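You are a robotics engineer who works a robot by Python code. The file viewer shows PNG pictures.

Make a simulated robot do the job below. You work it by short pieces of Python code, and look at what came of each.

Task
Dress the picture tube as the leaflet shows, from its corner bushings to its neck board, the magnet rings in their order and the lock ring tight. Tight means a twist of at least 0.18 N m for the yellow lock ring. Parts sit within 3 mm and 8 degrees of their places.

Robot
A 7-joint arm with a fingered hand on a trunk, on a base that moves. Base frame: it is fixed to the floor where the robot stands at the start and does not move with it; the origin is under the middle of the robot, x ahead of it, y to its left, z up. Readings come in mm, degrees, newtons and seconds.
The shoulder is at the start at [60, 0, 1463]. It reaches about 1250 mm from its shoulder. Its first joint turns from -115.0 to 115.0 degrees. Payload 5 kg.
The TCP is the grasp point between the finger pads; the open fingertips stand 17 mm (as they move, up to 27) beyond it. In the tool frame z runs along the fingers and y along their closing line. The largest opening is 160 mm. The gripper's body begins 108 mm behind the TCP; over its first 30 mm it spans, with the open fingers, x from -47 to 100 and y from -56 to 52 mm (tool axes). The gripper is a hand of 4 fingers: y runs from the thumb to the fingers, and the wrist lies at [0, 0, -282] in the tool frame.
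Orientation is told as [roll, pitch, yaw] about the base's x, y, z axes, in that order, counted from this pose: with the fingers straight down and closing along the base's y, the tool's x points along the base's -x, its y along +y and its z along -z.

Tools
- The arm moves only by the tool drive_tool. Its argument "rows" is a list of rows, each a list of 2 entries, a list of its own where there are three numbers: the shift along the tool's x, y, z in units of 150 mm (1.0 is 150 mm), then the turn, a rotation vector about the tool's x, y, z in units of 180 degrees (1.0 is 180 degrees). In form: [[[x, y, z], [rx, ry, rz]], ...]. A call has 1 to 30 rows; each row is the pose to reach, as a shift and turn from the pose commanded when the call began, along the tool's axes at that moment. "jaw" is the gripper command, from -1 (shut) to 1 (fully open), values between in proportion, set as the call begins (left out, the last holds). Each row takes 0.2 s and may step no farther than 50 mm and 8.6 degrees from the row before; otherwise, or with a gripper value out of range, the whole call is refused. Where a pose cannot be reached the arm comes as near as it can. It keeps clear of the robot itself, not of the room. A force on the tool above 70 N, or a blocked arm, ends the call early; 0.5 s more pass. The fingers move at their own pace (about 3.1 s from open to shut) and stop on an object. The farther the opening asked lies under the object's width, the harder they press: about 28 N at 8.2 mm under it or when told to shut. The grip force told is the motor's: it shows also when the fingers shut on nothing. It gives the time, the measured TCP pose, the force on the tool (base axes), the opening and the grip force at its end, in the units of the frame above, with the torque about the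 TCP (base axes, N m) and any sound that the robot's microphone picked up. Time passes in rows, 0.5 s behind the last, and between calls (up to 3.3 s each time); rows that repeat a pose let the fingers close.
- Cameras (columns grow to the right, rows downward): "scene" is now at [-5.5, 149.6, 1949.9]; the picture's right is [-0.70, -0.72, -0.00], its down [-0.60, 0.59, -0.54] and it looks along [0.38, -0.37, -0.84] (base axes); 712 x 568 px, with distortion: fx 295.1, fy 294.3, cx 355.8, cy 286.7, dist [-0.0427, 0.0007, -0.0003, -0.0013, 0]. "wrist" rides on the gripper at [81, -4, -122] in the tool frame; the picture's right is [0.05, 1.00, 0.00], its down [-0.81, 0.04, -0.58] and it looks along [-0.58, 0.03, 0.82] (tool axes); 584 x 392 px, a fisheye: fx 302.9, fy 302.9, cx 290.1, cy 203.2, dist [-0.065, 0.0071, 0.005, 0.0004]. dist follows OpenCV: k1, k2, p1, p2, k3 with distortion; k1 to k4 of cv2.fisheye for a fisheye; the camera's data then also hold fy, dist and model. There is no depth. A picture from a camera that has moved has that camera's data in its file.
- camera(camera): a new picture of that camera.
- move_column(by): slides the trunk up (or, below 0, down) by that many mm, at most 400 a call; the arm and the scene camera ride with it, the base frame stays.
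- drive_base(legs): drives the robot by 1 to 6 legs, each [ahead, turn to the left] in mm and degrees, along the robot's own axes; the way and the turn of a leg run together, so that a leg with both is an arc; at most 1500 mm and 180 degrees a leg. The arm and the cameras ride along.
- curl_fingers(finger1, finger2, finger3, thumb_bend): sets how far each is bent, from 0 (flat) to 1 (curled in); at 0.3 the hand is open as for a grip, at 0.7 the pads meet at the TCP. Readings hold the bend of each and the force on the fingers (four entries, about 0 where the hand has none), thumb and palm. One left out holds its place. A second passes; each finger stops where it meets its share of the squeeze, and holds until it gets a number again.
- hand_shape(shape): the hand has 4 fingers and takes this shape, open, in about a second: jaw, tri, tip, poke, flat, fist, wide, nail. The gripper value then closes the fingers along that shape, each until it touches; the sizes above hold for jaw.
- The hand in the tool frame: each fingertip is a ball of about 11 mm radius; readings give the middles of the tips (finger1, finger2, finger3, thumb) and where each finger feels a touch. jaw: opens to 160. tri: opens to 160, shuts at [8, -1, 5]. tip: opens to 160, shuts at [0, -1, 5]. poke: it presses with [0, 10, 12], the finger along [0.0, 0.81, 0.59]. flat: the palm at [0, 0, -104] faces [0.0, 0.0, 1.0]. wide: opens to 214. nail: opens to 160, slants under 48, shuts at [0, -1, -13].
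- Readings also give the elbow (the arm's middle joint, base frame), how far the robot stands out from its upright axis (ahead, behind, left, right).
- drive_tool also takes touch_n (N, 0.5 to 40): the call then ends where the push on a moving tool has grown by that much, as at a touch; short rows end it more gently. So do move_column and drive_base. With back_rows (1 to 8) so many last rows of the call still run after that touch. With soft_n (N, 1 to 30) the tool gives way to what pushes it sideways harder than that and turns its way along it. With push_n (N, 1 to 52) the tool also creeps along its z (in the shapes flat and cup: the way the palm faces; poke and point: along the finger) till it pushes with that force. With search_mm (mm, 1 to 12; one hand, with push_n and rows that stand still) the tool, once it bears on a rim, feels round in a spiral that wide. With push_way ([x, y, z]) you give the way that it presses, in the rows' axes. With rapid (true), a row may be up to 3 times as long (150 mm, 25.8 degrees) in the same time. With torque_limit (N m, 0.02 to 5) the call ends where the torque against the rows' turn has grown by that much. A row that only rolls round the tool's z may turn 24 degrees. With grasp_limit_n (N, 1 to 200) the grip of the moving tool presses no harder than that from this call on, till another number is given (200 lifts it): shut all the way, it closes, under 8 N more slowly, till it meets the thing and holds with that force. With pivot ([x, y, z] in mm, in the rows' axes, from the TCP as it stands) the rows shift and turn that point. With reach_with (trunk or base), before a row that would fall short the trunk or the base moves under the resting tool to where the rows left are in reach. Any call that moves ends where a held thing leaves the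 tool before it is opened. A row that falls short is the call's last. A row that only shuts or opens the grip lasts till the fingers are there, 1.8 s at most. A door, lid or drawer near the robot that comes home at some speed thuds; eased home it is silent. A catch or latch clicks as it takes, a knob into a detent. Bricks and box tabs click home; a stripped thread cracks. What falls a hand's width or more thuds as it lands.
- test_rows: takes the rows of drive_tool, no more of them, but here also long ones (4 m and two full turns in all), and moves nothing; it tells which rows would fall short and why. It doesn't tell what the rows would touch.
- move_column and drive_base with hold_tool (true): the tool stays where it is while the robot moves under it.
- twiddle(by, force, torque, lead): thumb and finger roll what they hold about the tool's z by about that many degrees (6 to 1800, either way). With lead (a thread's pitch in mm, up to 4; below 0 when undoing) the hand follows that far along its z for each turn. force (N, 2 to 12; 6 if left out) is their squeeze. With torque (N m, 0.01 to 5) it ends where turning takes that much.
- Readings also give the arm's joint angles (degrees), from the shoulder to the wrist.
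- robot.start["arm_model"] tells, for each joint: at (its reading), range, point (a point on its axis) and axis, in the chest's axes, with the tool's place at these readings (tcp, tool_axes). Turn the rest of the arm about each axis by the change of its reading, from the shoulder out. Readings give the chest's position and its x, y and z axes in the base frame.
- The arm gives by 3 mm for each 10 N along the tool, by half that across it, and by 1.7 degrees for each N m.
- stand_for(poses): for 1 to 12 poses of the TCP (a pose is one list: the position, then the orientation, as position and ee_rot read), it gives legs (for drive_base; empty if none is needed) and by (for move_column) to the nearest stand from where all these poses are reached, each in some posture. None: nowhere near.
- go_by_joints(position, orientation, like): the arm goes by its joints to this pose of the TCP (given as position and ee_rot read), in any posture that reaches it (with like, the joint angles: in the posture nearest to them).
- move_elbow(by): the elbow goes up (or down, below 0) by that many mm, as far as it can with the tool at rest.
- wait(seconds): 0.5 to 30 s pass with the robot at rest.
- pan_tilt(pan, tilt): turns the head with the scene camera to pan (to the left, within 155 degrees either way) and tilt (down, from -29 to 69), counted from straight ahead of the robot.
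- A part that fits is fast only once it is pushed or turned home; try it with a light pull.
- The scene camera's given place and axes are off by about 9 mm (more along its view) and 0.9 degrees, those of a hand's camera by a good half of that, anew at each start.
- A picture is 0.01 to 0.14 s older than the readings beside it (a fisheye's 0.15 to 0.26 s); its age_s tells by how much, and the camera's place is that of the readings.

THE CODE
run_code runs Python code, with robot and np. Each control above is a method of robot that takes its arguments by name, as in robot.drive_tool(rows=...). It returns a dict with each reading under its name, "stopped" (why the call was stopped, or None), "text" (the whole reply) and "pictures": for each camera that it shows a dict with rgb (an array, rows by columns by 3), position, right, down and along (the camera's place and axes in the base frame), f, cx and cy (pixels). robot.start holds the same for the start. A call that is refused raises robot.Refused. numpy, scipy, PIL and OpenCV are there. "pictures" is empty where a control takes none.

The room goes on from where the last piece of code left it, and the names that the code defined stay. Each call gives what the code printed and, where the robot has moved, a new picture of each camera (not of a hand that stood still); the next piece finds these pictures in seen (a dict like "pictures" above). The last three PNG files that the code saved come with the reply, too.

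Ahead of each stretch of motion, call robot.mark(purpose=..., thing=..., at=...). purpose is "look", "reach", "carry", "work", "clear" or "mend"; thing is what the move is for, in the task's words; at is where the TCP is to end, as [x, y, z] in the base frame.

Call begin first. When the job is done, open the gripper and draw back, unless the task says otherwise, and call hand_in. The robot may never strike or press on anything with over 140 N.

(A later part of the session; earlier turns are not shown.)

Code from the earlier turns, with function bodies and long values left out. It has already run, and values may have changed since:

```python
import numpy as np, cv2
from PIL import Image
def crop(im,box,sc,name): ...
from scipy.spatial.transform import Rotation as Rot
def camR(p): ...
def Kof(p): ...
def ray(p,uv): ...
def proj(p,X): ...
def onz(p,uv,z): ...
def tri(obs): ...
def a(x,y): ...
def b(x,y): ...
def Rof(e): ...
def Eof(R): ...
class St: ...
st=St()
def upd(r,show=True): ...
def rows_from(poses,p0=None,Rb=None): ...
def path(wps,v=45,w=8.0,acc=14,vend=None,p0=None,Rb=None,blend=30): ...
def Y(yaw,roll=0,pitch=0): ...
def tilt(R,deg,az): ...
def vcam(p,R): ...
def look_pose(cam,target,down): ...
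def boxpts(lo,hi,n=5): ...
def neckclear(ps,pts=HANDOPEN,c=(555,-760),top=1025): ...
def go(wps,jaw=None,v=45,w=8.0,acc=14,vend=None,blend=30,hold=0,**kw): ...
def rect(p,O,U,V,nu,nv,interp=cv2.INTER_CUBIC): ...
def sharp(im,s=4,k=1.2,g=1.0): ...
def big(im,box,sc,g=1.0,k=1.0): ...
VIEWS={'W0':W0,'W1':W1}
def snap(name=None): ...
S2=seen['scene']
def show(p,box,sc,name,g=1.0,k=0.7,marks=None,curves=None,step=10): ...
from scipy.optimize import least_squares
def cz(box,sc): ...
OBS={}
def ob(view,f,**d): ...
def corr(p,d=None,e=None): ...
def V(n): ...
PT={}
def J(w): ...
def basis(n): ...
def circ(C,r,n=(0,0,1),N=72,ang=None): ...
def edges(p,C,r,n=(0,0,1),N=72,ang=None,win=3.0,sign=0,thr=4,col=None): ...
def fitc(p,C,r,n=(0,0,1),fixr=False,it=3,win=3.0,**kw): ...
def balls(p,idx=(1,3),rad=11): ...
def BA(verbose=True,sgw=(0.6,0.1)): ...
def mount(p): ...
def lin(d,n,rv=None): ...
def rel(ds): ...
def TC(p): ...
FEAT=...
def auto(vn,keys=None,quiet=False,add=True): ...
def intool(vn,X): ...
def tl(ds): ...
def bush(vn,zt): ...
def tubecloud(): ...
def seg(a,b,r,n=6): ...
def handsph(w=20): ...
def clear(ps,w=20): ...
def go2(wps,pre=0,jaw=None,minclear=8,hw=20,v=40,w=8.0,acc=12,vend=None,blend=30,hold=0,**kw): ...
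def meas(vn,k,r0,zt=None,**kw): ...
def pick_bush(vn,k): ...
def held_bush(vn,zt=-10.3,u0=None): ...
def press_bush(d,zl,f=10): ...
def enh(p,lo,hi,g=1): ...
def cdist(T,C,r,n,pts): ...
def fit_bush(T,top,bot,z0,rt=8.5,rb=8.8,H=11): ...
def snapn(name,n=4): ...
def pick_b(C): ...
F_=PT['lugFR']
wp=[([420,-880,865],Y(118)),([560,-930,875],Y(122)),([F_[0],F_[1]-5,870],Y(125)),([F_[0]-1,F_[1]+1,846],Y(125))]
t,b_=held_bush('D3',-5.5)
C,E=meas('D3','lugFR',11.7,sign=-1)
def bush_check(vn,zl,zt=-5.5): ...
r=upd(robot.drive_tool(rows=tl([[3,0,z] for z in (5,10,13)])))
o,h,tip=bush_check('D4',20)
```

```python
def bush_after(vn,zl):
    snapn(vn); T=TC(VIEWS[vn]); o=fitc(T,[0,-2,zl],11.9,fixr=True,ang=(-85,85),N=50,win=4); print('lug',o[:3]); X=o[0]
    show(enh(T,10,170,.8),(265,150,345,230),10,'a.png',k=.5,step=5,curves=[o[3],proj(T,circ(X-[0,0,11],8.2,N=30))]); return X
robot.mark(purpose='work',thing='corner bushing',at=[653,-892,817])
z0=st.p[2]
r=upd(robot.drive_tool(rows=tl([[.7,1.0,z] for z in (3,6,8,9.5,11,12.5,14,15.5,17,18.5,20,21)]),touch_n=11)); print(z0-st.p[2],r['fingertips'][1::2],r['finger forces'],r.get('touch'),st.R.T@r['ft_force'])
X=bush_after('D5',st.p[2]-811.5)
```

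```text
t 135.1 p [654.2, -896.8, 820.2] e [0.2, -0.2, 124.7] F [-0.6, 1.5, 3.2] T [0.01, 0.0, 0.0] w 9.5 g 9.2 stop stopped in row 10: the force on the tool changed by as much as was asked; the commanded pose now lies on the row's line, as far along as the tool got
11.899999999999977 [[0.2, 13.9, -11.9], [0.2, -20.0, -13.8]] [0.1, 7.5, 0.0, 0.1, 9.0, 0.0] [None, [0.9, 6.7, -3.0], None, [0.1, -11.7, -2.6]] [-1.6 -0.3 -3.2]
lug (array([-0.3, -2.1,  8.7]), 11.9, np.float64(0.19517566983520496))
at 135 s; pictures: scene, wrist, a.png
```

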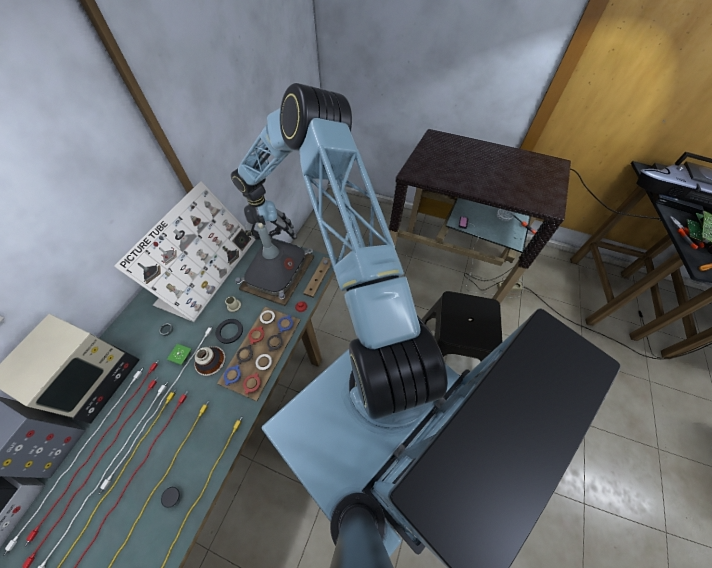

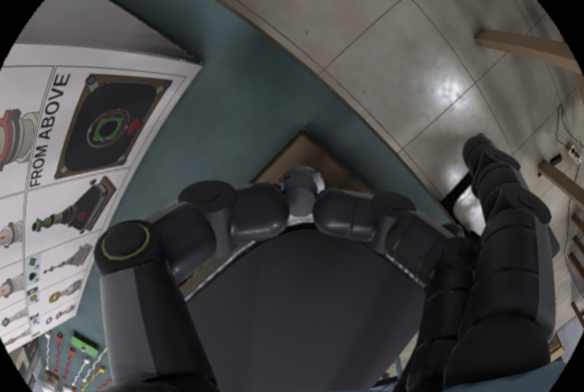

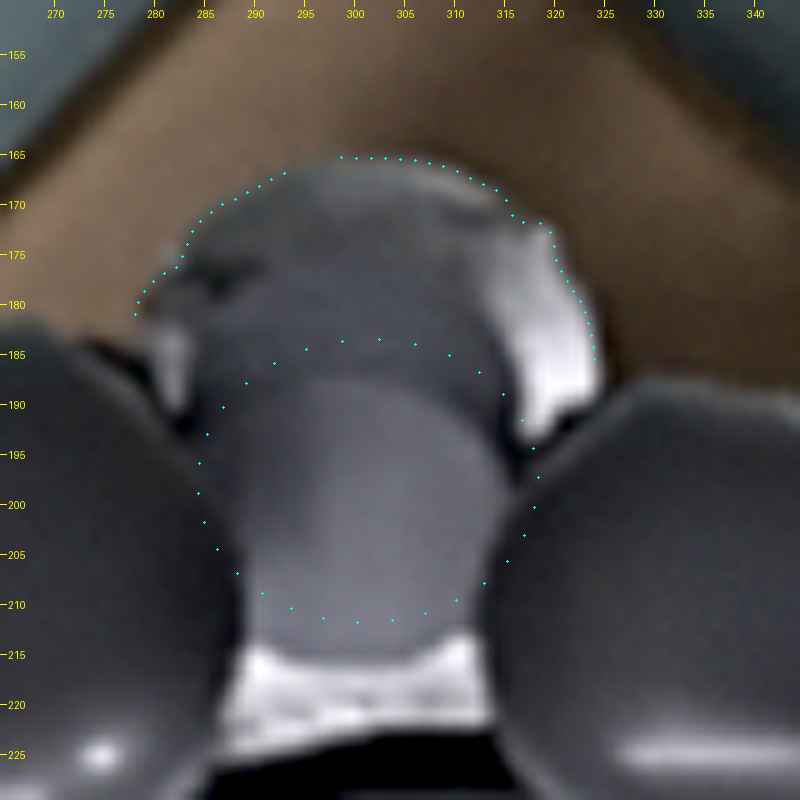

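```python
z0=st.p[2]
r=upd(robot.drive_tool(rows=tl([[0,0.6,0]]*8),push_n=13)); print(z0-st.p[2],r['fingertips'][1::2],r['finger forces'],r.get('touch'),st.R.T@r['ft_force'],[l for l in r['text'].split('\n') if 'sound' in l])
X=bush_after('D6',st.p[2]-811.5)
```

```text
t 136.9 p [653.0, -895.4, 817.1] e [0.0, 0.1, 124.7] F [0.5, 1.3, 11.0] T [0.0, -0.07, 0.01] w 10.8 g 9.1 stop None
3.1000000000000227 [[-0.1, 13.7, -12.8], [0.2, -20.0, -13.8]] [0.1, 11.2, 0.0, 0.1, 14.0, 0.1] [None, [0.6, 6.3, -4.8], None, [0.7, -10.8, -4.5]] [ -0.8  -1.2 -11. ] []
lug (array([ 0.2, -2.3,  5.6]), 11.9, np.float64(0.1491829924571615))
at 137 s; pictures: scene, wrist, a.png
```

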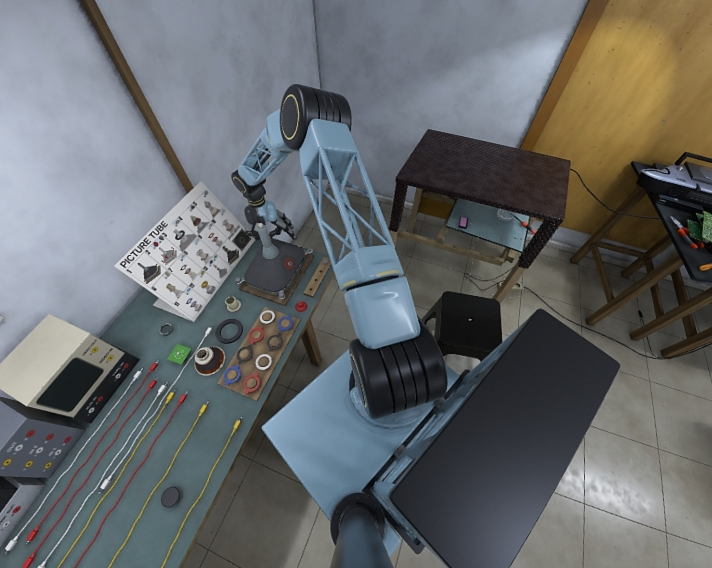

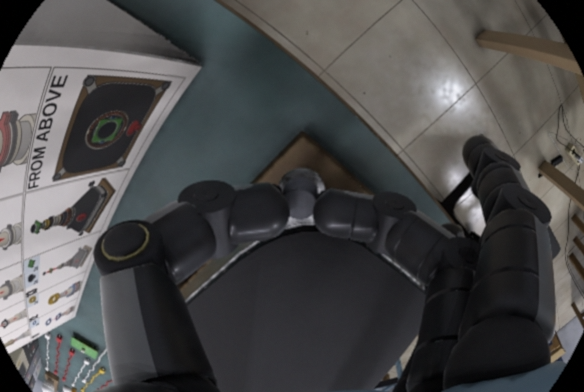

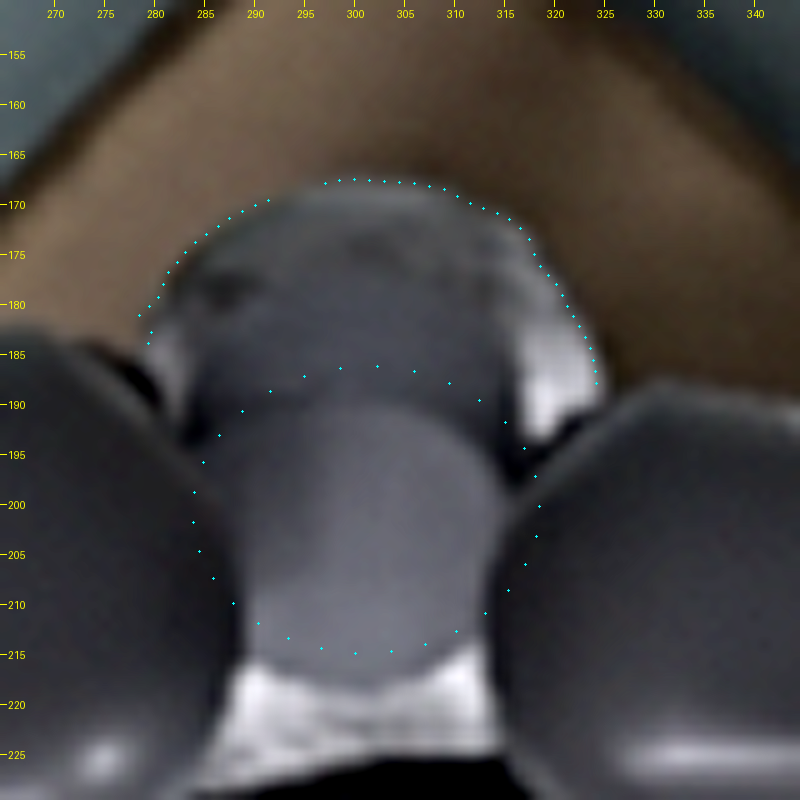

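```python
z0=st.p[2]
r=upd(robot.drive_tool(rows=tl([[0,0.7,0]]+[[0,1.3,0]]*6),push_n=18)); print(z0-st.p[2],r['fingertips'][1::2],r['finger forces'],r.get('touch'),st.R.T@r['ft_force'],[l for l in r['text'].split('\n') if 'sound' in l])
X=bush_after('D7',st.p[2]-811.5)
```

```text
t 138.6 p [652.7, -896.9, 811.4] e [0.0, 0.1, 124.7] F [-1.8, 4.8, 17.6] T [0.02, -0.08, 0.0] w 13.3 g 9.4 stop None
5.7000000000000455 [[-0.2, 14.3, -14.0], [-0.4, -20.0, -15.1]] [0.0, 13.7, 0.0, 0.1, 15.9, 0.0] [None, [0.5, 7.1, -7.8], None, [0.6, -11.5, -4.7]] [ -4.9  -1.3 -17.6] []
lug (array([-0.8, -3. , -0.1]), 11.9, np.float64(0.06828081283005893))
at 139 s; pictures: scene, wrist, a.png
```

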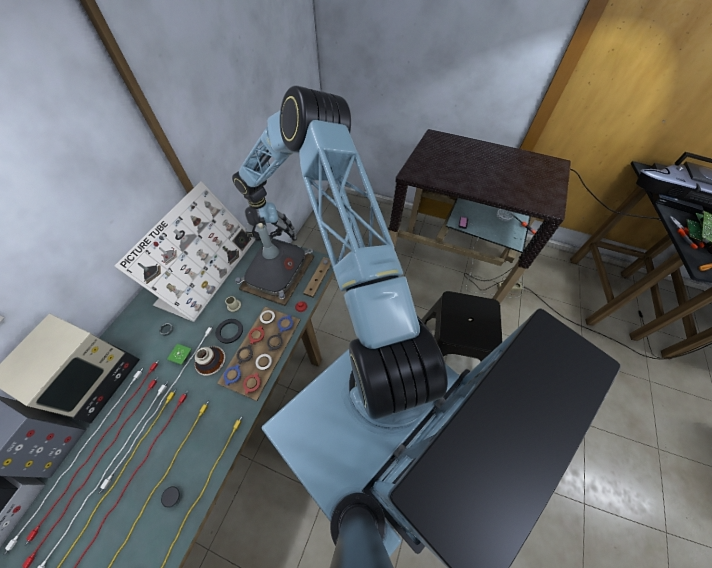

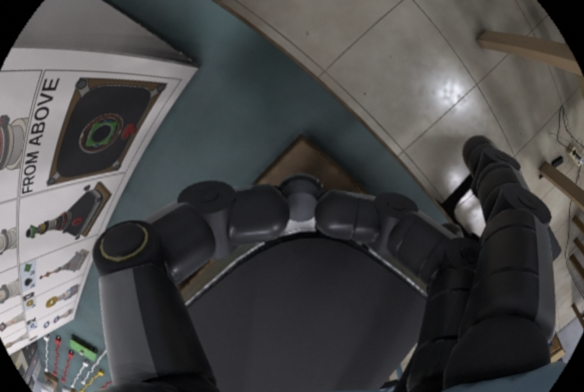

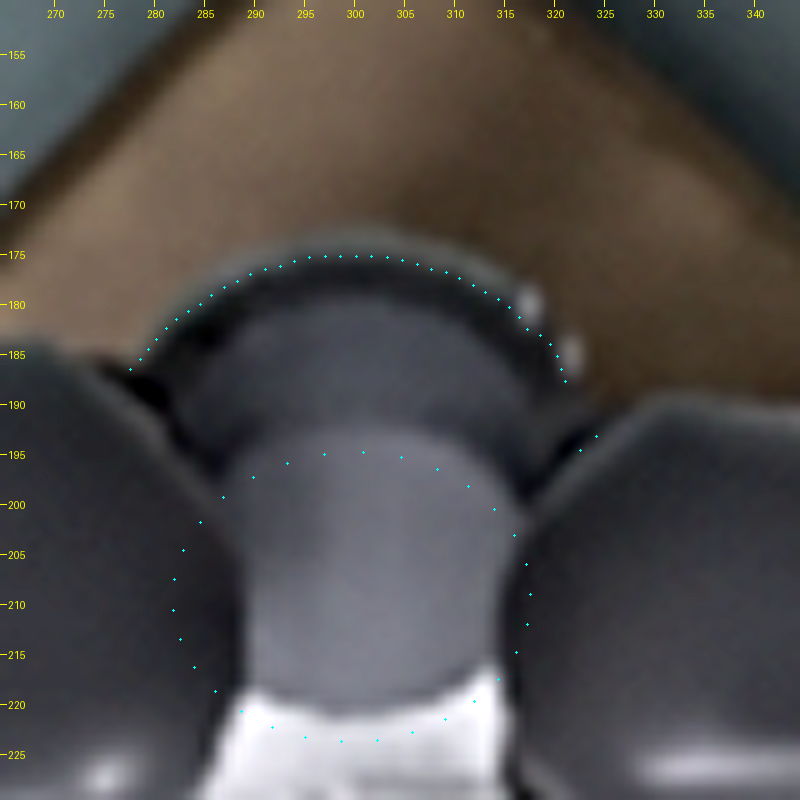

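```python
def unload(jaw=None,n=1):
    F=st.R.T@np.array(st.r['ft_force']); d=F*[0.15,0.15,0.3]
    kw={} if jaw is None else {'jaw':jaw}
    return upd(robot.drive_tool(rows=tl([d]*n),**kw))
robot.mark(purpose='clear',thing='corner bushing',at=[653,-895,860])
unload(J(28),3)
robot.mark(purpose='reach',thing='corner bushing',at=[404,-865,776])
wp=[(st.p+[0,-5,55],Y(125)),([560,-930,875],Y(122)),([415,-885,860],Y(118)),([404.5,-865,797],Y(118))]
r=go2(wp,blend=35,v=40,minclear=10); snapn('E0'); auto('E0',['b4','lugNR']); BA(False)
C,E=meas('E0','b4',8.2,col=[0,0,-1]); print(r['fingertips'])
```

```text
t 139.7 p [650.8, -895.8, 808.3] e [0.1, -0.1, 124.5] F [-0.2, 1.0, -0.7] T [0.02, -0.04, 0.03] w 22.6 g 0.0 stop None
rows 13 clear (np.float64(22.5), 12, [0.0, -55.0, -40.0, 16.0])
t 142.8 p [404.6, -868.9, 798.7] e [-0.1, -0.4, 118.4] F [0.0, -0.7, 0.3] T [0.01, -0.01, 0.0] w 28.4 g 0.0 stop None
   j [40.4, 51.3, 17.9, 111.3, -36.4, 23.4, 126.9] ff [0.0, 0.0, 0.0, 0.1, 0.0, 0.0] []
E0 b4 [ 405.5 -864.3  782.1] 8.28 68 True
E0 lugNR [ 473.6 -878.8  810.7] 11.68 46 True
b4 tool [-2.5 -1.  17.1] r 8.24 res 0.09 72
[[29.4, 124.9, -14.9], [-0.4, 23.8, -12.1], [-29.4, 124.9, -15.5], [-0.2, -26.4, -14.1]]
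at 143 s; pictures: scene, wrist
```

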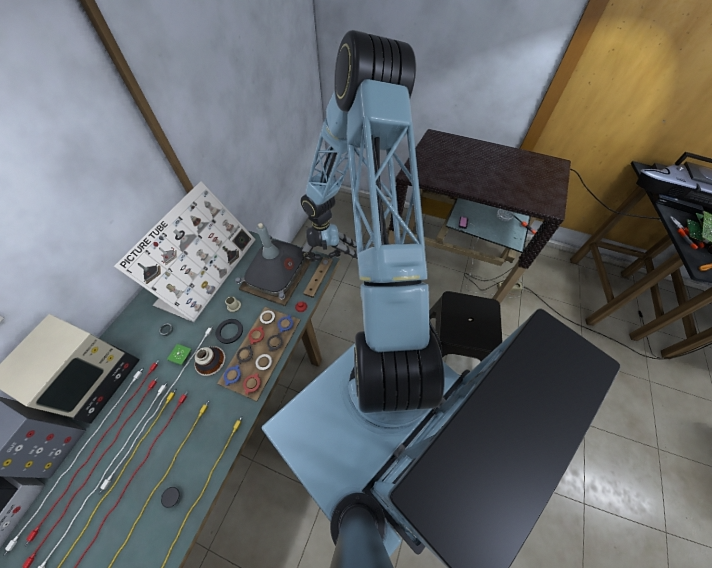

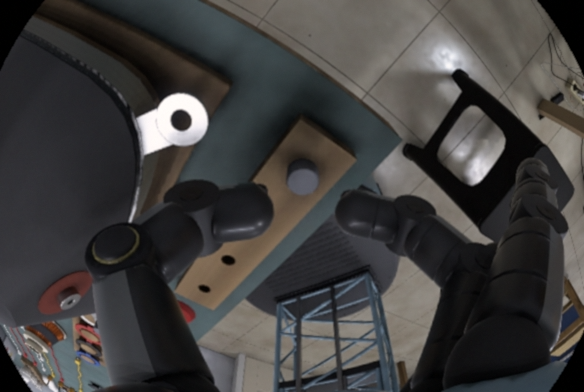

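```python
pick_b(C); FEAT.pop('b4')
assert min(st.r['finger forces'][1],st.r['finger forces'][4])>4
robot.mark(purpose='carry',thing='corner bushing',at=[474,-878,817])
r=upd(robot.drive_tool(rows=rel([[0,0,z] for z in (3,8,15,24)]))); print(r['fingertips'][1::2],r['finger forces'],r.get('touch'))
snapn('E1'); t,b_=held_bush('E1',-5.5); show(enh(TC(VIEWS['E1']),10,140,.8),(265,150,340,230),10,'a.png',k=.5,step=5,curves=[t[3],b_[3]])
```

```text
t 144.1 p [404.0, -865.6, 775.6] e [-0.1, -0.4, 118.4] F [0.2, 0.2, -0.1] T [0.01, 0.02, -0.01] w 28.4 g 0.1 stop None
t 146.7 p [404.1, -865.6, 775.8] e [-0.1, -0.4, 118.4] F [0.1, 0.2, 2.6] T [0.01, 0.05, -0.01] w 10.2 g 9.1 stop None
[[0.4, 15.9, -11.9], [-0.3, -18.6, -13.9]] [0.0, 7.5, 0.1, 0.0, 8.0, 0.0] [None, [0.5, 7.1, -2.8], None, [-0.4, -10.7, -3.2]] [-0.1 -0.2 -2.6]
t 148.1 p [403.0, -864.8, 798.0] e [-0.1, -0.4, 118.4] F [0.1, 0.1, -1.0] T [-0.02, 0.0, -0.03] w 10.2 g 8.8 stop None
[[0.4, 15.9, -11.9], [-0.3, -18.6, -13.9]] [0.0, 7.1, 0.0, 0.1, 7.3, 0.0] [None, [0.0, 7.3, -3.3], None, [0.3, -10.1, -2.8]]
E1 top [-0.6  1.5 -5.5] 0.31 bottom [-1.4 -2.   5.5] 0.09
at 148 s; pictures: scene, wrist, a.png
```

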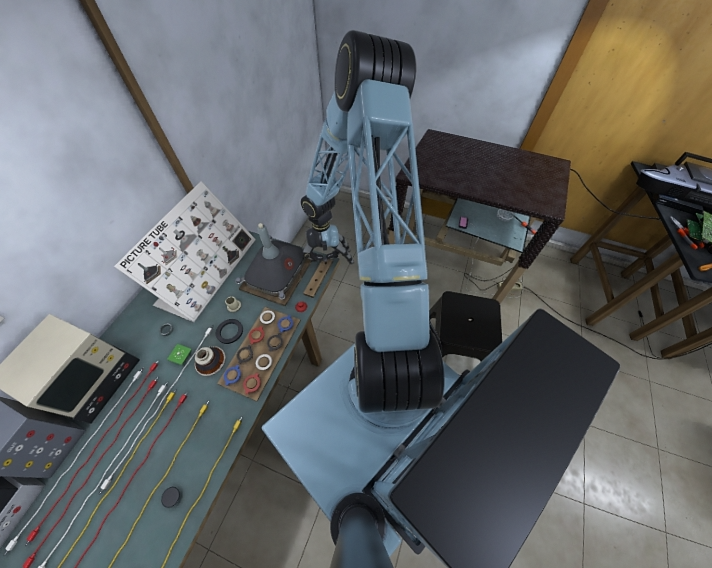

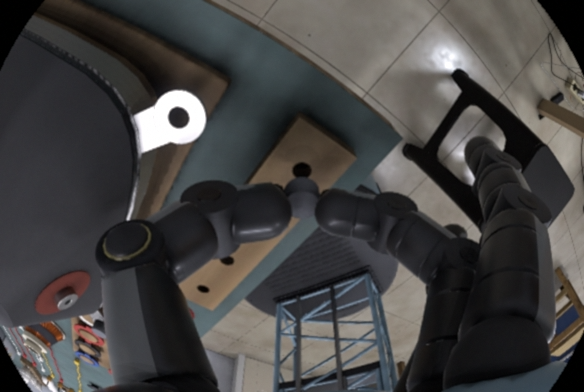

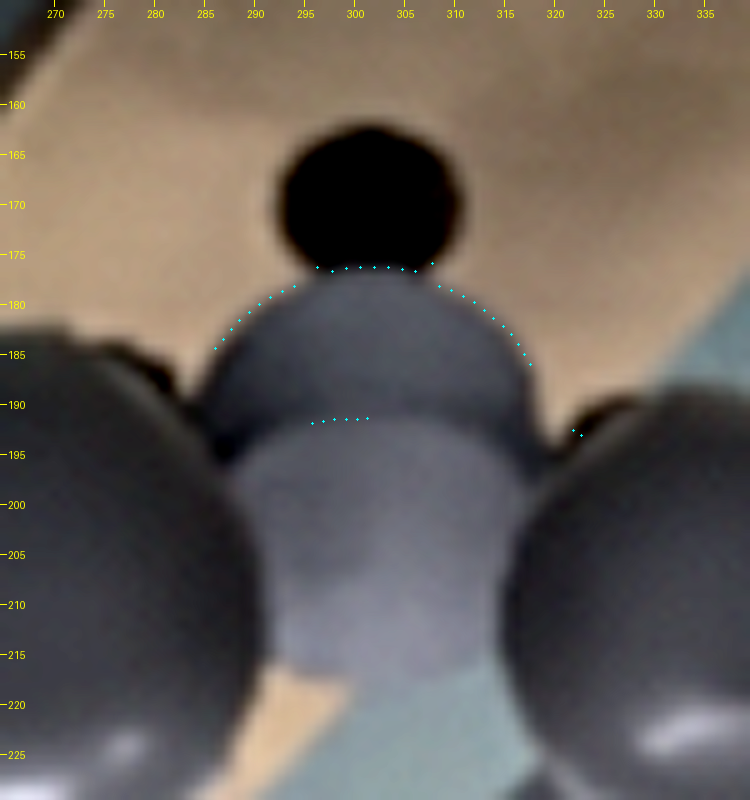

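```python
def held_bush(vn,zt=-6,x0=-1.5):
    T=TC(VIEWS[vn]); tips=VIEWS[vn]['tips']; y0=(tips[1][1]-10.5+tips[3][1]+13)/2-1
    t=fitc(T,[x0,y0,zt],8.2,fixr=True,col=[-1,-1,-1],ang=(-45,45),N=30,win=3.5,thr=2)
    b=fitc(T,t[0]+[0.5,0,11],8.7,fixr=True,ang=(-65,65),N=30,win=3,thr=3)
    print(vn,'top',t[0],round(t[2],2),'bottom',b[0],round(b[2],2)); return t,b
t,b_=held_bush('E1')
n=b_[0]-t[0]-[0.3,0.1,0]; n/=np.linalg.norm(n); print(n.round(3).tolist())
def upright(Rv,n): # hand orientation that puts tool-frame axis n along Rv's z
    w=np.cross(n,[0,0,1.]); return Rv@Rot.from_rotvec(w/np.linalg.norm(w)*np.arcsin(np.linalg.norm(w))).as_matrix()
Rn=upright(Y(118),n); tipT=b_[0]+6*n; pn=PT['lugNR']+[0,0,10]-Rn@tipT; print(Eof(Rn),pn,clear([(pn-[0,0,18],Rn)]))
r=go2([([415,-868,850],Y(118)),(pn+[-8,0,22],Rn),(pn,Rn)],blend=20,v=22,acc=9,minclear=10)
o,h,tip=bush_check('E2',tipT[2]+10+0*st.p[2],zt=-6); print(intool('E2',PT['lugNR']))
```

```text
E1 top [-2.  -1.9 -6. ] 0.14 bottom [-1.1 -2.   5. ] 0.09
[0.054, -0.016, 0.998]
[  0.9  -3.1 118. ] [ 472.2 -880.5  830.4] (np.float64(-3.2), 0, [0.0, -55.0, -40.0, 16.0])
rows 8 clear (np.float64(9.6), 7, [0.0, -55.0, -40.0, 16.0])
Traceback (most recent call last):
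  File "code66", line 12, in <module>
    r=go2([([415,-868,850],Y(118)),(pn+[-8,0,22],Rn),(pn,Rn)],blend=20,v=22,acc=9,minclear=10)
  File "code32", line 27, in go2
    assert c[0]>=minclear
           ^^^^^^^^^^^^^^
AssertionError
at 148 s; pictures: none, as the robot has not moved
```

```python
for yw in(130,150,165,180,195):
    Rn=upright(Y(yw),n); pn=PT['lugNR']+[0,0,10]-Rn@tipT; print(yw,clear([(pn-[0,0,18],Rn)],26))
Rn=upright(Y(175),n); pn=PT['lugNR']+[0,0,10]-Rn@tipT
r=go2([([412,-872,848],Y(135)),(pn+[-8,0,22],Rn),(pn,Rn)],blend=20,v=30,acc=10,minclear=10)
X=intool(snap('E2') and 'E2',PT['lugNR']); print(X)
o,h,tip=bush_check('E2',X[2],zt=-6)
```

```text
130 (np.float64(-9.0), 0, [0.0, -58.0, -40.0, 16.0])
150 (np.float64(-7.3), 0, [0.0, -58.0, -40.0, 16.0])
165 (np.float64(-1.4), 0, [0.0, -26.0, -14.0, 14.0])
180 (np.float64(3.4), 0, [0.0, -26.0, -14.0, 14.0])
195 (np.float64(9.3), 0, [0.0, -26.0, -14.0, 14.0])
rows 11 clear (np.float64(14.4), 10, [0.0, -23.0, -14.0, 14.0])
t 150.8 p [476.0, -883.9, 831.0] e [1.0, -2.9, 174.8] F [-0.3, 0.0, -0.4] T [-0.01, 0.0, -0.02] w 10.2 g 8.5 stop None
   j [44.7, 55.3, 33.0, 103.2, -50.7, 39.5, 84.7] ff [0.0, 7.3, 0.1, 0.0, 7.1, 0.0] []
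[-1.4 -3.7 22.8]
E2 top [-1.9 -2.3 -6. ] 0.07 bottom [-1.3 -2.   5. ] 0.03
outer (array([-3.9, -3.6, 22.8]), np.float64(11.948659833581168), np.float64(0.09245036218798397)) hole (array([-4. , -3.5, 22.8]), 4.7, np.float64(0.031649894885059204)) tip [-1.1 -1.9  9.4]
at 151 s; pictures: scene, wrist, a.png
```

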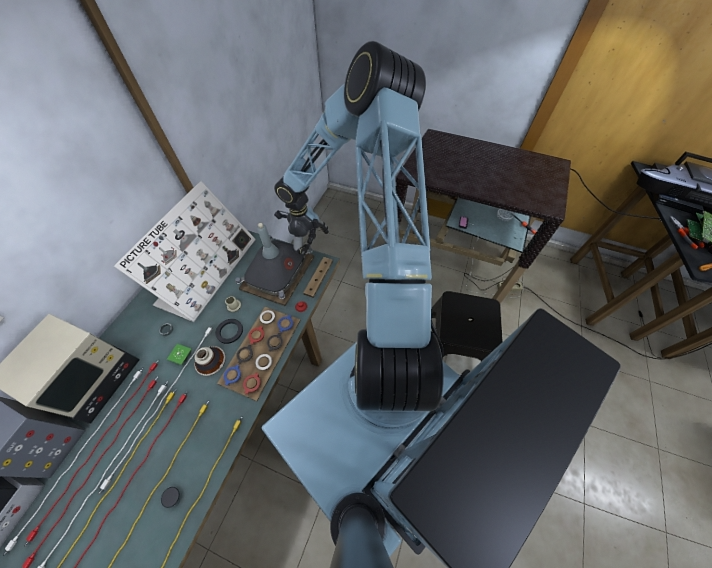

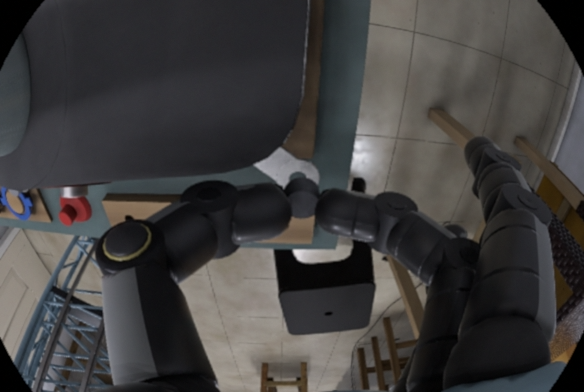

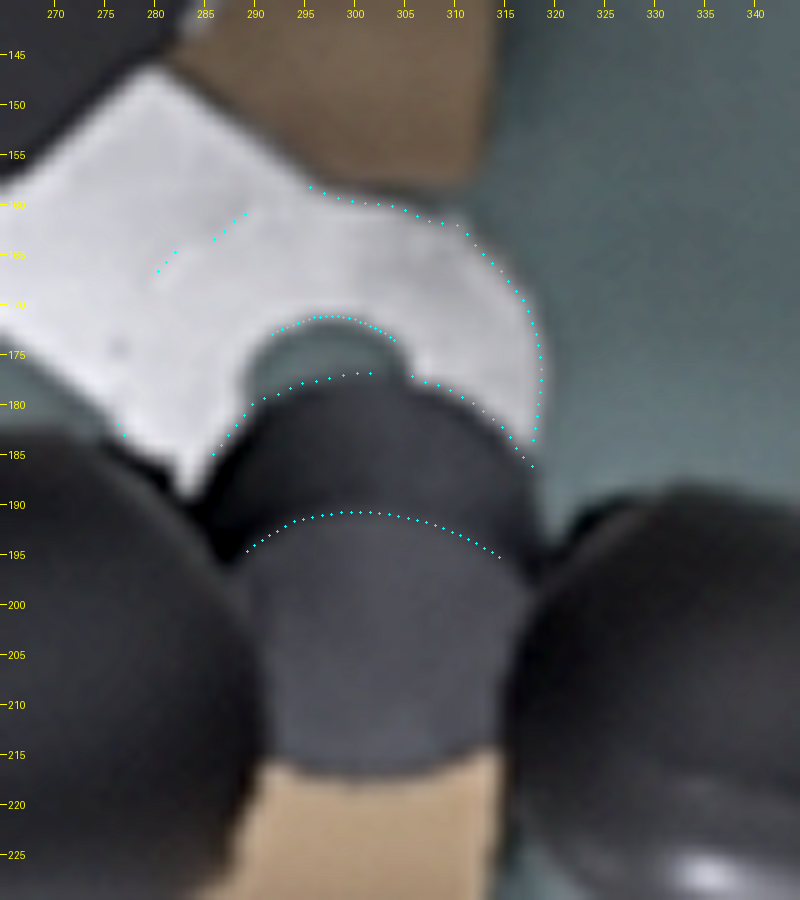

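```python
nz=st.R.T@[0,0,-1.]; d=np.array([-2.2,-1.5,10.5]); z0=st.p[2]
r=upd(robot.drive_tool(rows=tl([d+nz*z for z in (-7,-4,-2,-.5,1,2.5,4,5.5)]),touch_n=3)); print(z0-st.p[2],r['finger forces'],r.get('touch'),st.R.T@r['ft_force'])
snapn('E3'); T=TC(VIEWS['E3']); t,b_=held_bush('E3'); o=fitc(T,[-1,-2,10],11.85,nz,fixr=True,ang=(0,95),N=50,win=4); print(o[:3])
show(enh(T,10,200,.8),(265,150,345,230),10,'a.png',k=.5,step=5,curves=[o[3],b_[3]])
```

```text
t 152.7 p [472.7, -880.6, 820.7] e [1.0, -2.9, 174.8] F [0.6, -0.8, 0.4] T [0.0, -0.02, -0.04] w 10.1 g 9.1 stop stopped in row 7: the force on the tool changed by as much as was asked; the commanded pose now lies on the row's line, as far along as the tool got
10.299999999999955 [0.0, 7.5, 0.0, 0.0, 7.3, 0.1] [None, [0.3, 6.7, -3.2], None, [-0.1, -9.8, -3.2]] [ 0.6  0.7 -0.4]
E3 top [-2.2 -2.4 -6. ] 0.05 bottom [-0.9 -1.9  5. ] 0.06
(array([ 0.9, -2.2,  9.9]), 11.85, np.float64(0.2248295543891654))
at 153 s; pictures: scene, wrist, a.png
```

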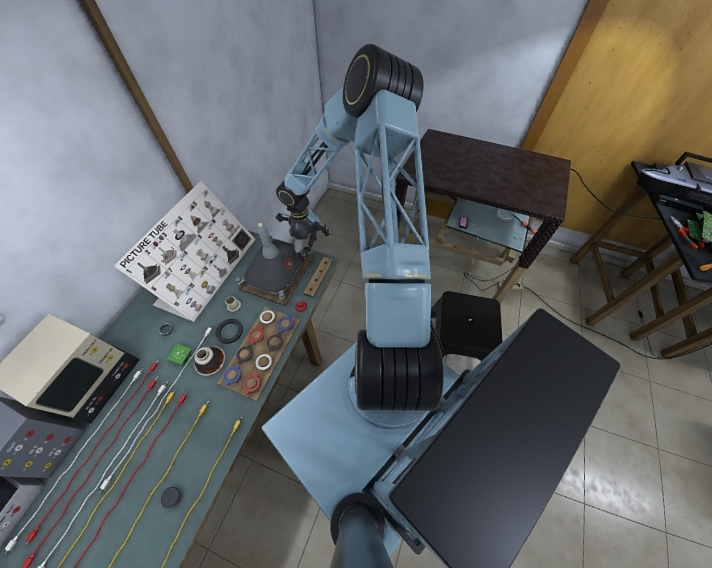

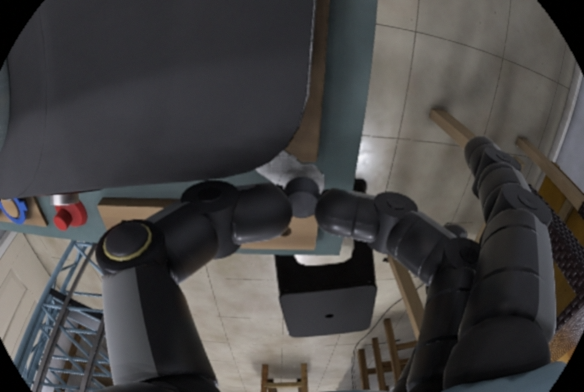

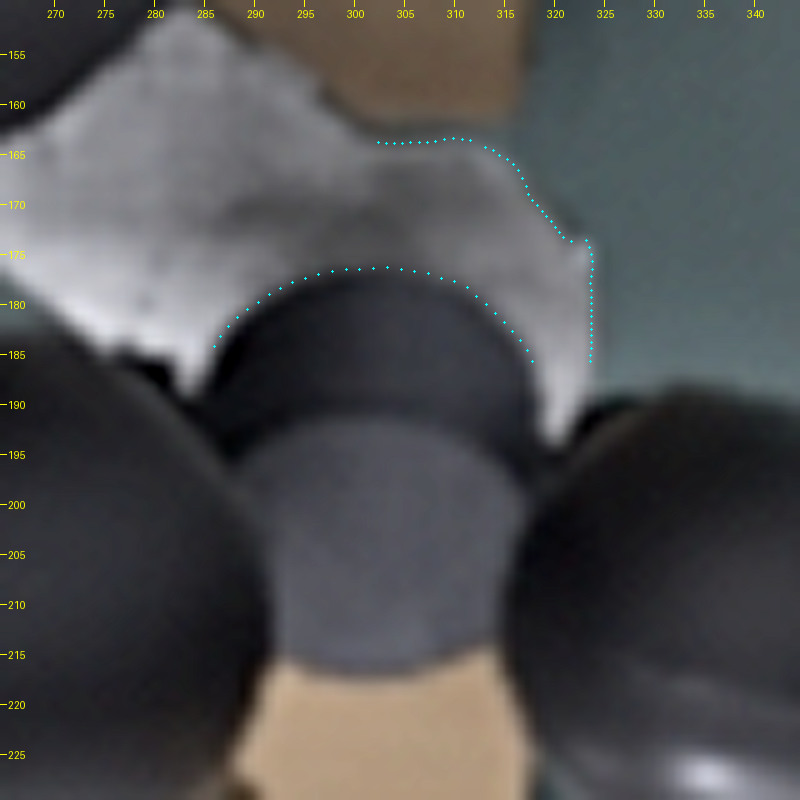

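```python
robot.mark(purpose='work',thing='corner bushing',at=[474,-879,813])
z0=st.p[2]
r=upd(robot.drive_tool(rows=tl([[.5,0,0],[1.0,0,0]]+[[1.4,0,0]]*8),push_n=17,push_way=list(map(float,nz)))); print(z0-st.p[2],r['fingertips'][1::2],r['finger forces'],r.get('touch'),st.R.T@r['ft_force'],[l for l in r['text'].split('\n') if 'sound' in l])
X=bush_after('E4',st.p[2]-811)
```

```text
t 154.8 p [472.6, -880.5, 811.5] e [1.1, -2.5, 174.9] F [-3.8, 1.5, 16.4] T [0.1, -0.1, 0.07] w 12.4 g 9.2 stop None
9.200000000000045 [[0.0, 14.5, -13.3], [0.0, -19.5, -14.9]] [0.1, 13.6, 0.0, 0.1, 16.4, 0.0] [None, [-0.1, 7.5, -4.4], None, [0.0, -9.7, -4.0]] [ -4.6  -0.8 -16.2] []
lug (array([-0.6, -2.4,  0.5]), 11.9, np.float64(0.15063249107793997))
at 155 s; pictures: scene, wrist, a.png
```

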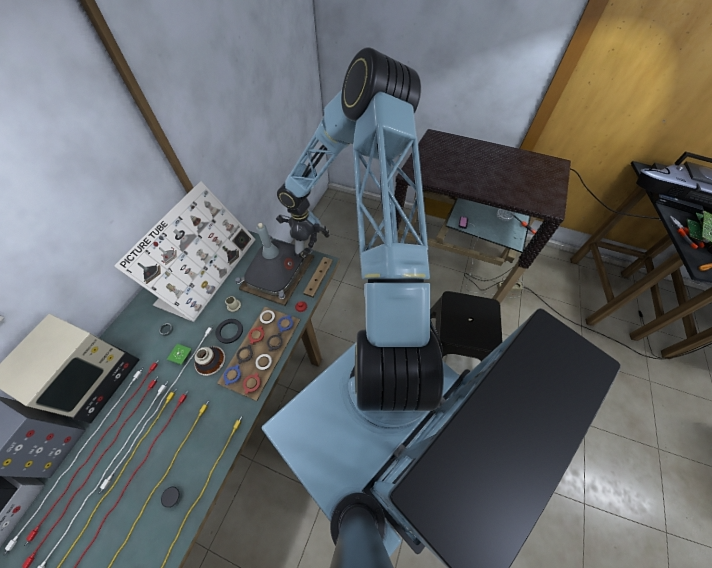

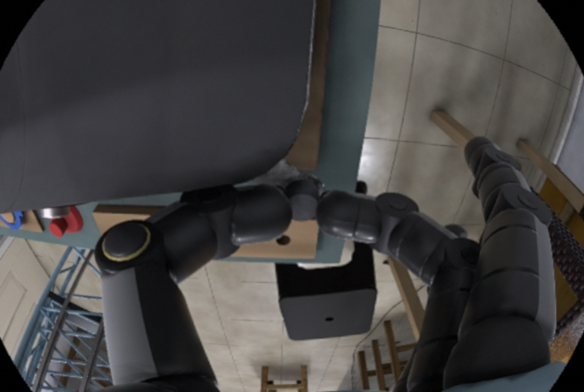

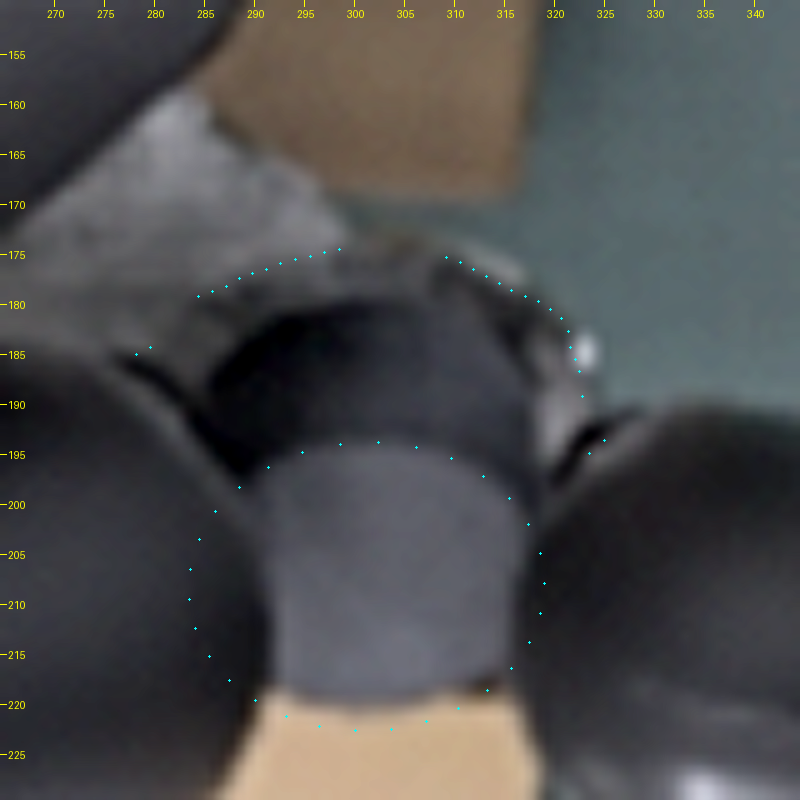

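```python
def mvfit(views,C,r,n=(0,0,1),freen=False,fixr=False,it=3,win=3,quiet=False,**kw):
    C=np.array(C,float); n=np.array(n,float)/np.linalg.norm(n); P={v:V(v) for v in views}
    for k in range(it):
        Es={v:edges(P[v],C,r,n,win=win if k==0 else 2,**kw) for v in views}; Ds={v:ray(P[v],E).reshape(-1,3) for v,E in Es.items() if len(E)>8}
        u,w,_=basis(n)
        def f(x,parts=False):
            nn=n+(x[4]*u+x[5]*w if freen else 0); nn=nn/np.linalg.norm(nn); o={}
            for v,d in Ds.items():
                O=P[v]['position']; t=((x[:3]-O)@nn)/(d@nn); X=O+d*t[:,None]; e=X-x[:3]; rad=np.linalg.norm(e,axis=1)
                m=np.cross(np.cross(nn,e/rad[:,None]),d); m/=np.linalg.norm(m,axis=1)[:,None]
                o[v]=(rad-(r if fixr else x[3]))*abs((m*e/rad[:,None]).sum(1))*303/t
            return o if parts else np.r_[np.concatenate(list(o.values())),1e-3*(x[3]-r),1e-3*x[4:]]
        so=least_squares(f,np.r_[C,r,0,0],loss='cauchy',f_scale=.5); x=so.x; C=x[:3]; r=r if fixr else x[3]
        if freen: n=n+x[4]*u+x[5]*w; n/=np.linalg.norm(n)
    if not quiet: print('C',C,'r',round(r,2),'n',n.round(3).tolist(),{v:round(float(np.median(abs(e))),2) for v,e in f(np.r_[C,r,0,0],True).items()} if not freen else np.median(abs(so.fun)).round(2))
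    return C,r,n
print(PT['anode']); n0=[-.68,.05,.73]
vs=['B0','B1','B2','B4','C0','C2','D0']
top=mvfit(vs,PT['anode'],8,n0,freen=True,sign=-1,win=5,it=4)
disc=mvfit(vs,top[0]-6*top[2],20,top[2],freen=True,col=[-1,.5,.5],win=6,it=4)
hole=mvfit(vs,top[0],2.7,disc[2],sign=1)
ims=[]
for v in ('B0','B2','C0'):
    p=V(v); uv=proj(p,top[0]); ims.append(show(p,(uv[0]-70,uv[1]-70,uv[0]+70,uv[1]+60),4,None,g=.8,curves=[proj(p,circ(*top)),proj(p,circ(*disc)),proj(p,circ(*hole,N=20))]))
def hcat(ims,name):
    W=sum(i.width for i in ims);Hh=max(i.height for i in ims); I=Image.new('RGB',(W,Hh));x=0
    for i in ims: I.paste(i,(x,0)); x+=i.width
    I.save(name)
hcat(ims,'a.png')
ims=[]
for v in ('A0','B2','B10','C0','E3'):
    p=V(v); uv=proj(p,PT['captop']-[0,0,8]); ims.append(show(p,(uv[0]-35,uv[1]-35,uv[0]+35,uv[1]+35),5,None,g=.8))
hcat(ims,'b.png'); print(PT['captop'])
```

```text
[ 499.6 -767.4  855.7]
C [ 500.7 -767.2  853.7] r 8.07 n [-0.849, 0.055, 0.526] 0.37
C [ 505.7 -767.6  850.7] r 22.04 n [-0.858, 0.067, 0.509] 0.38
C [ 500.7 -767.   853.5] r 2.69 n [-0.858, 0.067, 0.509] {'B0': 0.39, 'B1': 1.21, 'B2': 0.41, 'B4': 0.63, 'C0': 0.95, 'C2': 0.32, 'D0': 0.32}
[ 428.  -656.7  782.9]
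at 155 s; pictures: a.png, b.png
```

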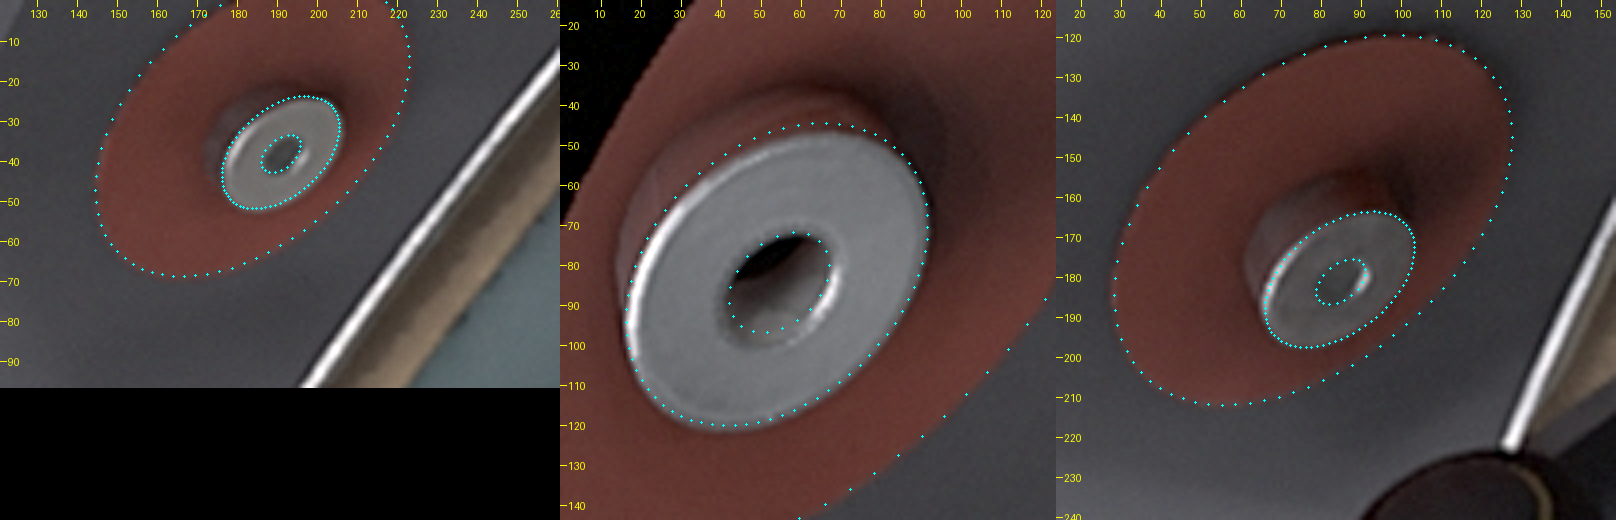

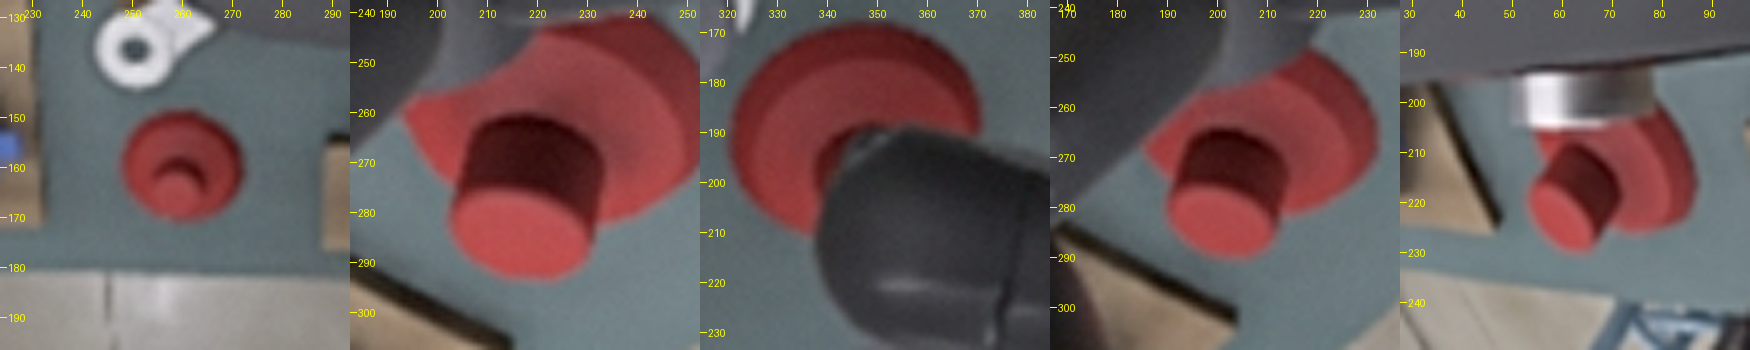

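```python
AN=(disc[2]+top[2])/2; AN/=np.linalg.norm(AN); AT=top[0]; AD=disc[0]
def unload(jaw=None,n=1):
    F=st.R.T@np.array(st.r['ft_force']); d=F*[0.2,0.2,0.45]
    kw={} if jaw is None else {'jaw':jaw}
    return upd(robot.drive_tool(rows=tl([d]*n),**kw))
robot.mark(purpose='clear',thing='corner bushing',at=[470,-880,860])
unload(J(28),3)
robot.mark(purpose='reach',thing='anode cap',at=[428,-657,778])
wp=[(st.p+[-3,-3,45],Y(175)),([410,-830,870],Y(160)),([415,-680,860],Y(130)),([427,-657,808],Y(128))]
r=go2(wp,blend=35,v=40,minclear=1); snapn('F0'); auto('F0',['w1','bl1','r1','w2','r2','bl2']); BA(False)
C,E=meas('F0','captop',8,col=[-1,0,0]); print(r['fingertips'])
show(TC(VIEWS['F0']),(240,110,370,230),7,'a.png',curves=[E])
```

```text
t 155.9 p [472.8, -882.4, 814.5] e [1.0, -2.8, 174.9] F [-2.9, -1.8, 2.0] T [0.08, -0.07, 0.05] w 22.8 g 0.1 stop None
rows 12 clear (np.float64(13.2), 0, [0.0, -23.0, -14.0, 14.0])
t 158.8 p [426.9, -655.5, 807.7] e [-0.1, 0.0, 128.2] F [-0.5, 0.1, 0.9] T [0.03, -0.03, -0.04] w 29.6 g 0.1 stop None
   j [14.2, 43.5, 6.7, 131.8, -43.4, 6.8, 145.6] ff [0.0, 0.1, 0.0, 0.1, 0.1, 0.0] []
F0 w1 [ 521.2 -575.3  779.4] 26.11 72 True
F0 bl1 [ 451.4 -568.7  778.2] 28.12 18 False
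F0 r1 [ 526.5 -501.2  779. ] 26.74 38 False
F0 w2 [ 511.1 -420.8  779.2] 54.02 13 False
F0 r2 [ 458.5 -346.3  778.1] 35.23 16 False
F0 bl2 [ 538.9 -356.6  779.2] 25.79 36 False
Traceback (most recent call last):
  File "code71", line 12, in <module>
    C,E=meas('F0','captop',8,col=[-1,0,0]); print(r['fingertips'])
        ~~~~^^^^^^^^^^^^^^^^^^^^^^^^^^^^^^
  File "code33", line 5, in meas
    C,r_,e,E=fitc(T,X,r0,**kw); print(k,'tool',C,'r',round(r_,2),'res',round(e,2),len(E)); return C,E
             ~~~~^^^^^^^^^^^^^
  File "code18", line 33, in fitc
    E=edges(p,C,r,n,win=win if k==0 else min(win,2.0),**kw); d=ray(p,E); o=p['position']
                                                               ~~~^^^^^
  File "code2", line 12, in ray
    n=n.reshape(-1,2); d=np.c_[n,np.ones(len(n))]@camR(p).T
      ^^^^^^^^^
AttributeError: 'NoneType' object has no attribute 'reshape'
at 159 s; pictures: scene, wrist
```

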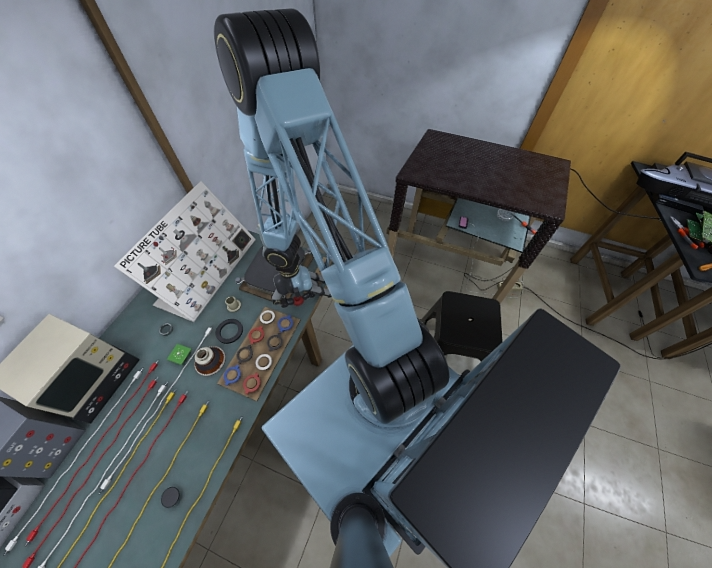

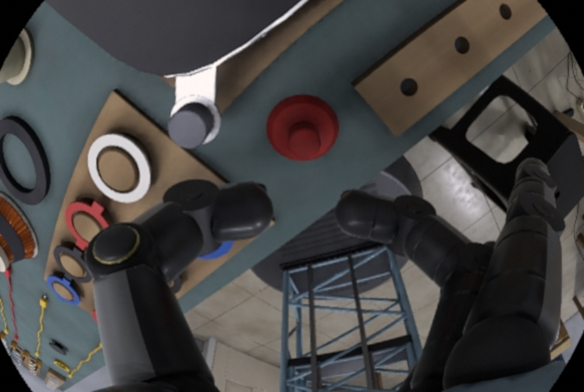

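```python
print(PT['captop'],proj(V('F0'),PT['captop']),onz(V('F0'),(303,137),783),OBS['captop'])
ims=[]
for v in ('A1','B5','C0','D2','E0','E4','F0'):
    p=V(v); uv=proj(p,PT['captop']); ims.append(show(p,(uv[0]-35,uv[1]-55,uv[0]+35,uv[1]+35),3,None,g=.8,marks=[uv]))
hcat(ims,'a.png')
S3=seen['scene']; hcat([show(S2,(270,270,330,330),8,None),show(S3,(270,270,330,330),8,None)],'b.png')
print([(l['time_s'],l['ft_force']) for l in st.log[-3:]]); print(st.r['text'])
```

```text
[ 428.1 -656.7  783. ] [305.5 167.4] [ 441.4 -669.4  783. ] {'S2': (300.41666666666663, 303.9166666666667), 'W0': (243.41666666666669, 252.25), 'A0': (259.0, 164.8)}
[(154.8, [-3.8, 1.5, 16.4]), (155.9, [-2.9, -1.8, 2.0]), (158.8, [-0.5, 0.1, 0.9])]
time_s: 158.8
position: [426.9, -655.5, 807.7]
ee_rot: [-0.1, 0.0, 128.2]
ft_force: [-0.5, 0.1, 0.9]
torque: [0.03, -0.03, -0.04]
grip_width: 29.6
grip_force: 0.1
shape: nail
bend: [0.01, 0.69, 0.02, 0.53]
finger forces: [0.0, 0.1, 0.0, 0.1, 0.1, 0.0]
fingertips: [[29.4, 124.4, -14.8], [-0.1, 24.2, -11.8], [-29.9, 123.0, -13.4], [0.5, -28.2, -14.0]]
joint angles: [14.2, 43.5, 6.7, 131.8, -43.4, 6.8, 145.6]
elbow: [340.5, -631.8, 1542.5]
joints allow a turn about the tool's z of: [140.0, -350.0]
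trunk travel left (down, up): [-565.0, 425.0]
robot x, y, heading: [18.7, -341.5, -30.0]
stands out: [616.0, 310.0, 350.0, 350.0]
chest position: [15.2, -343.7, 1210.3]
chest axes: [[0.8666, -0.499, -0.0001], [0.499, 0.8666, 0.0001], [0.0001, -0.0001, 1.0]]
head pan, tilt: [-44.3, 57.6]
at 159 s; pictures: a.png, b.png
```

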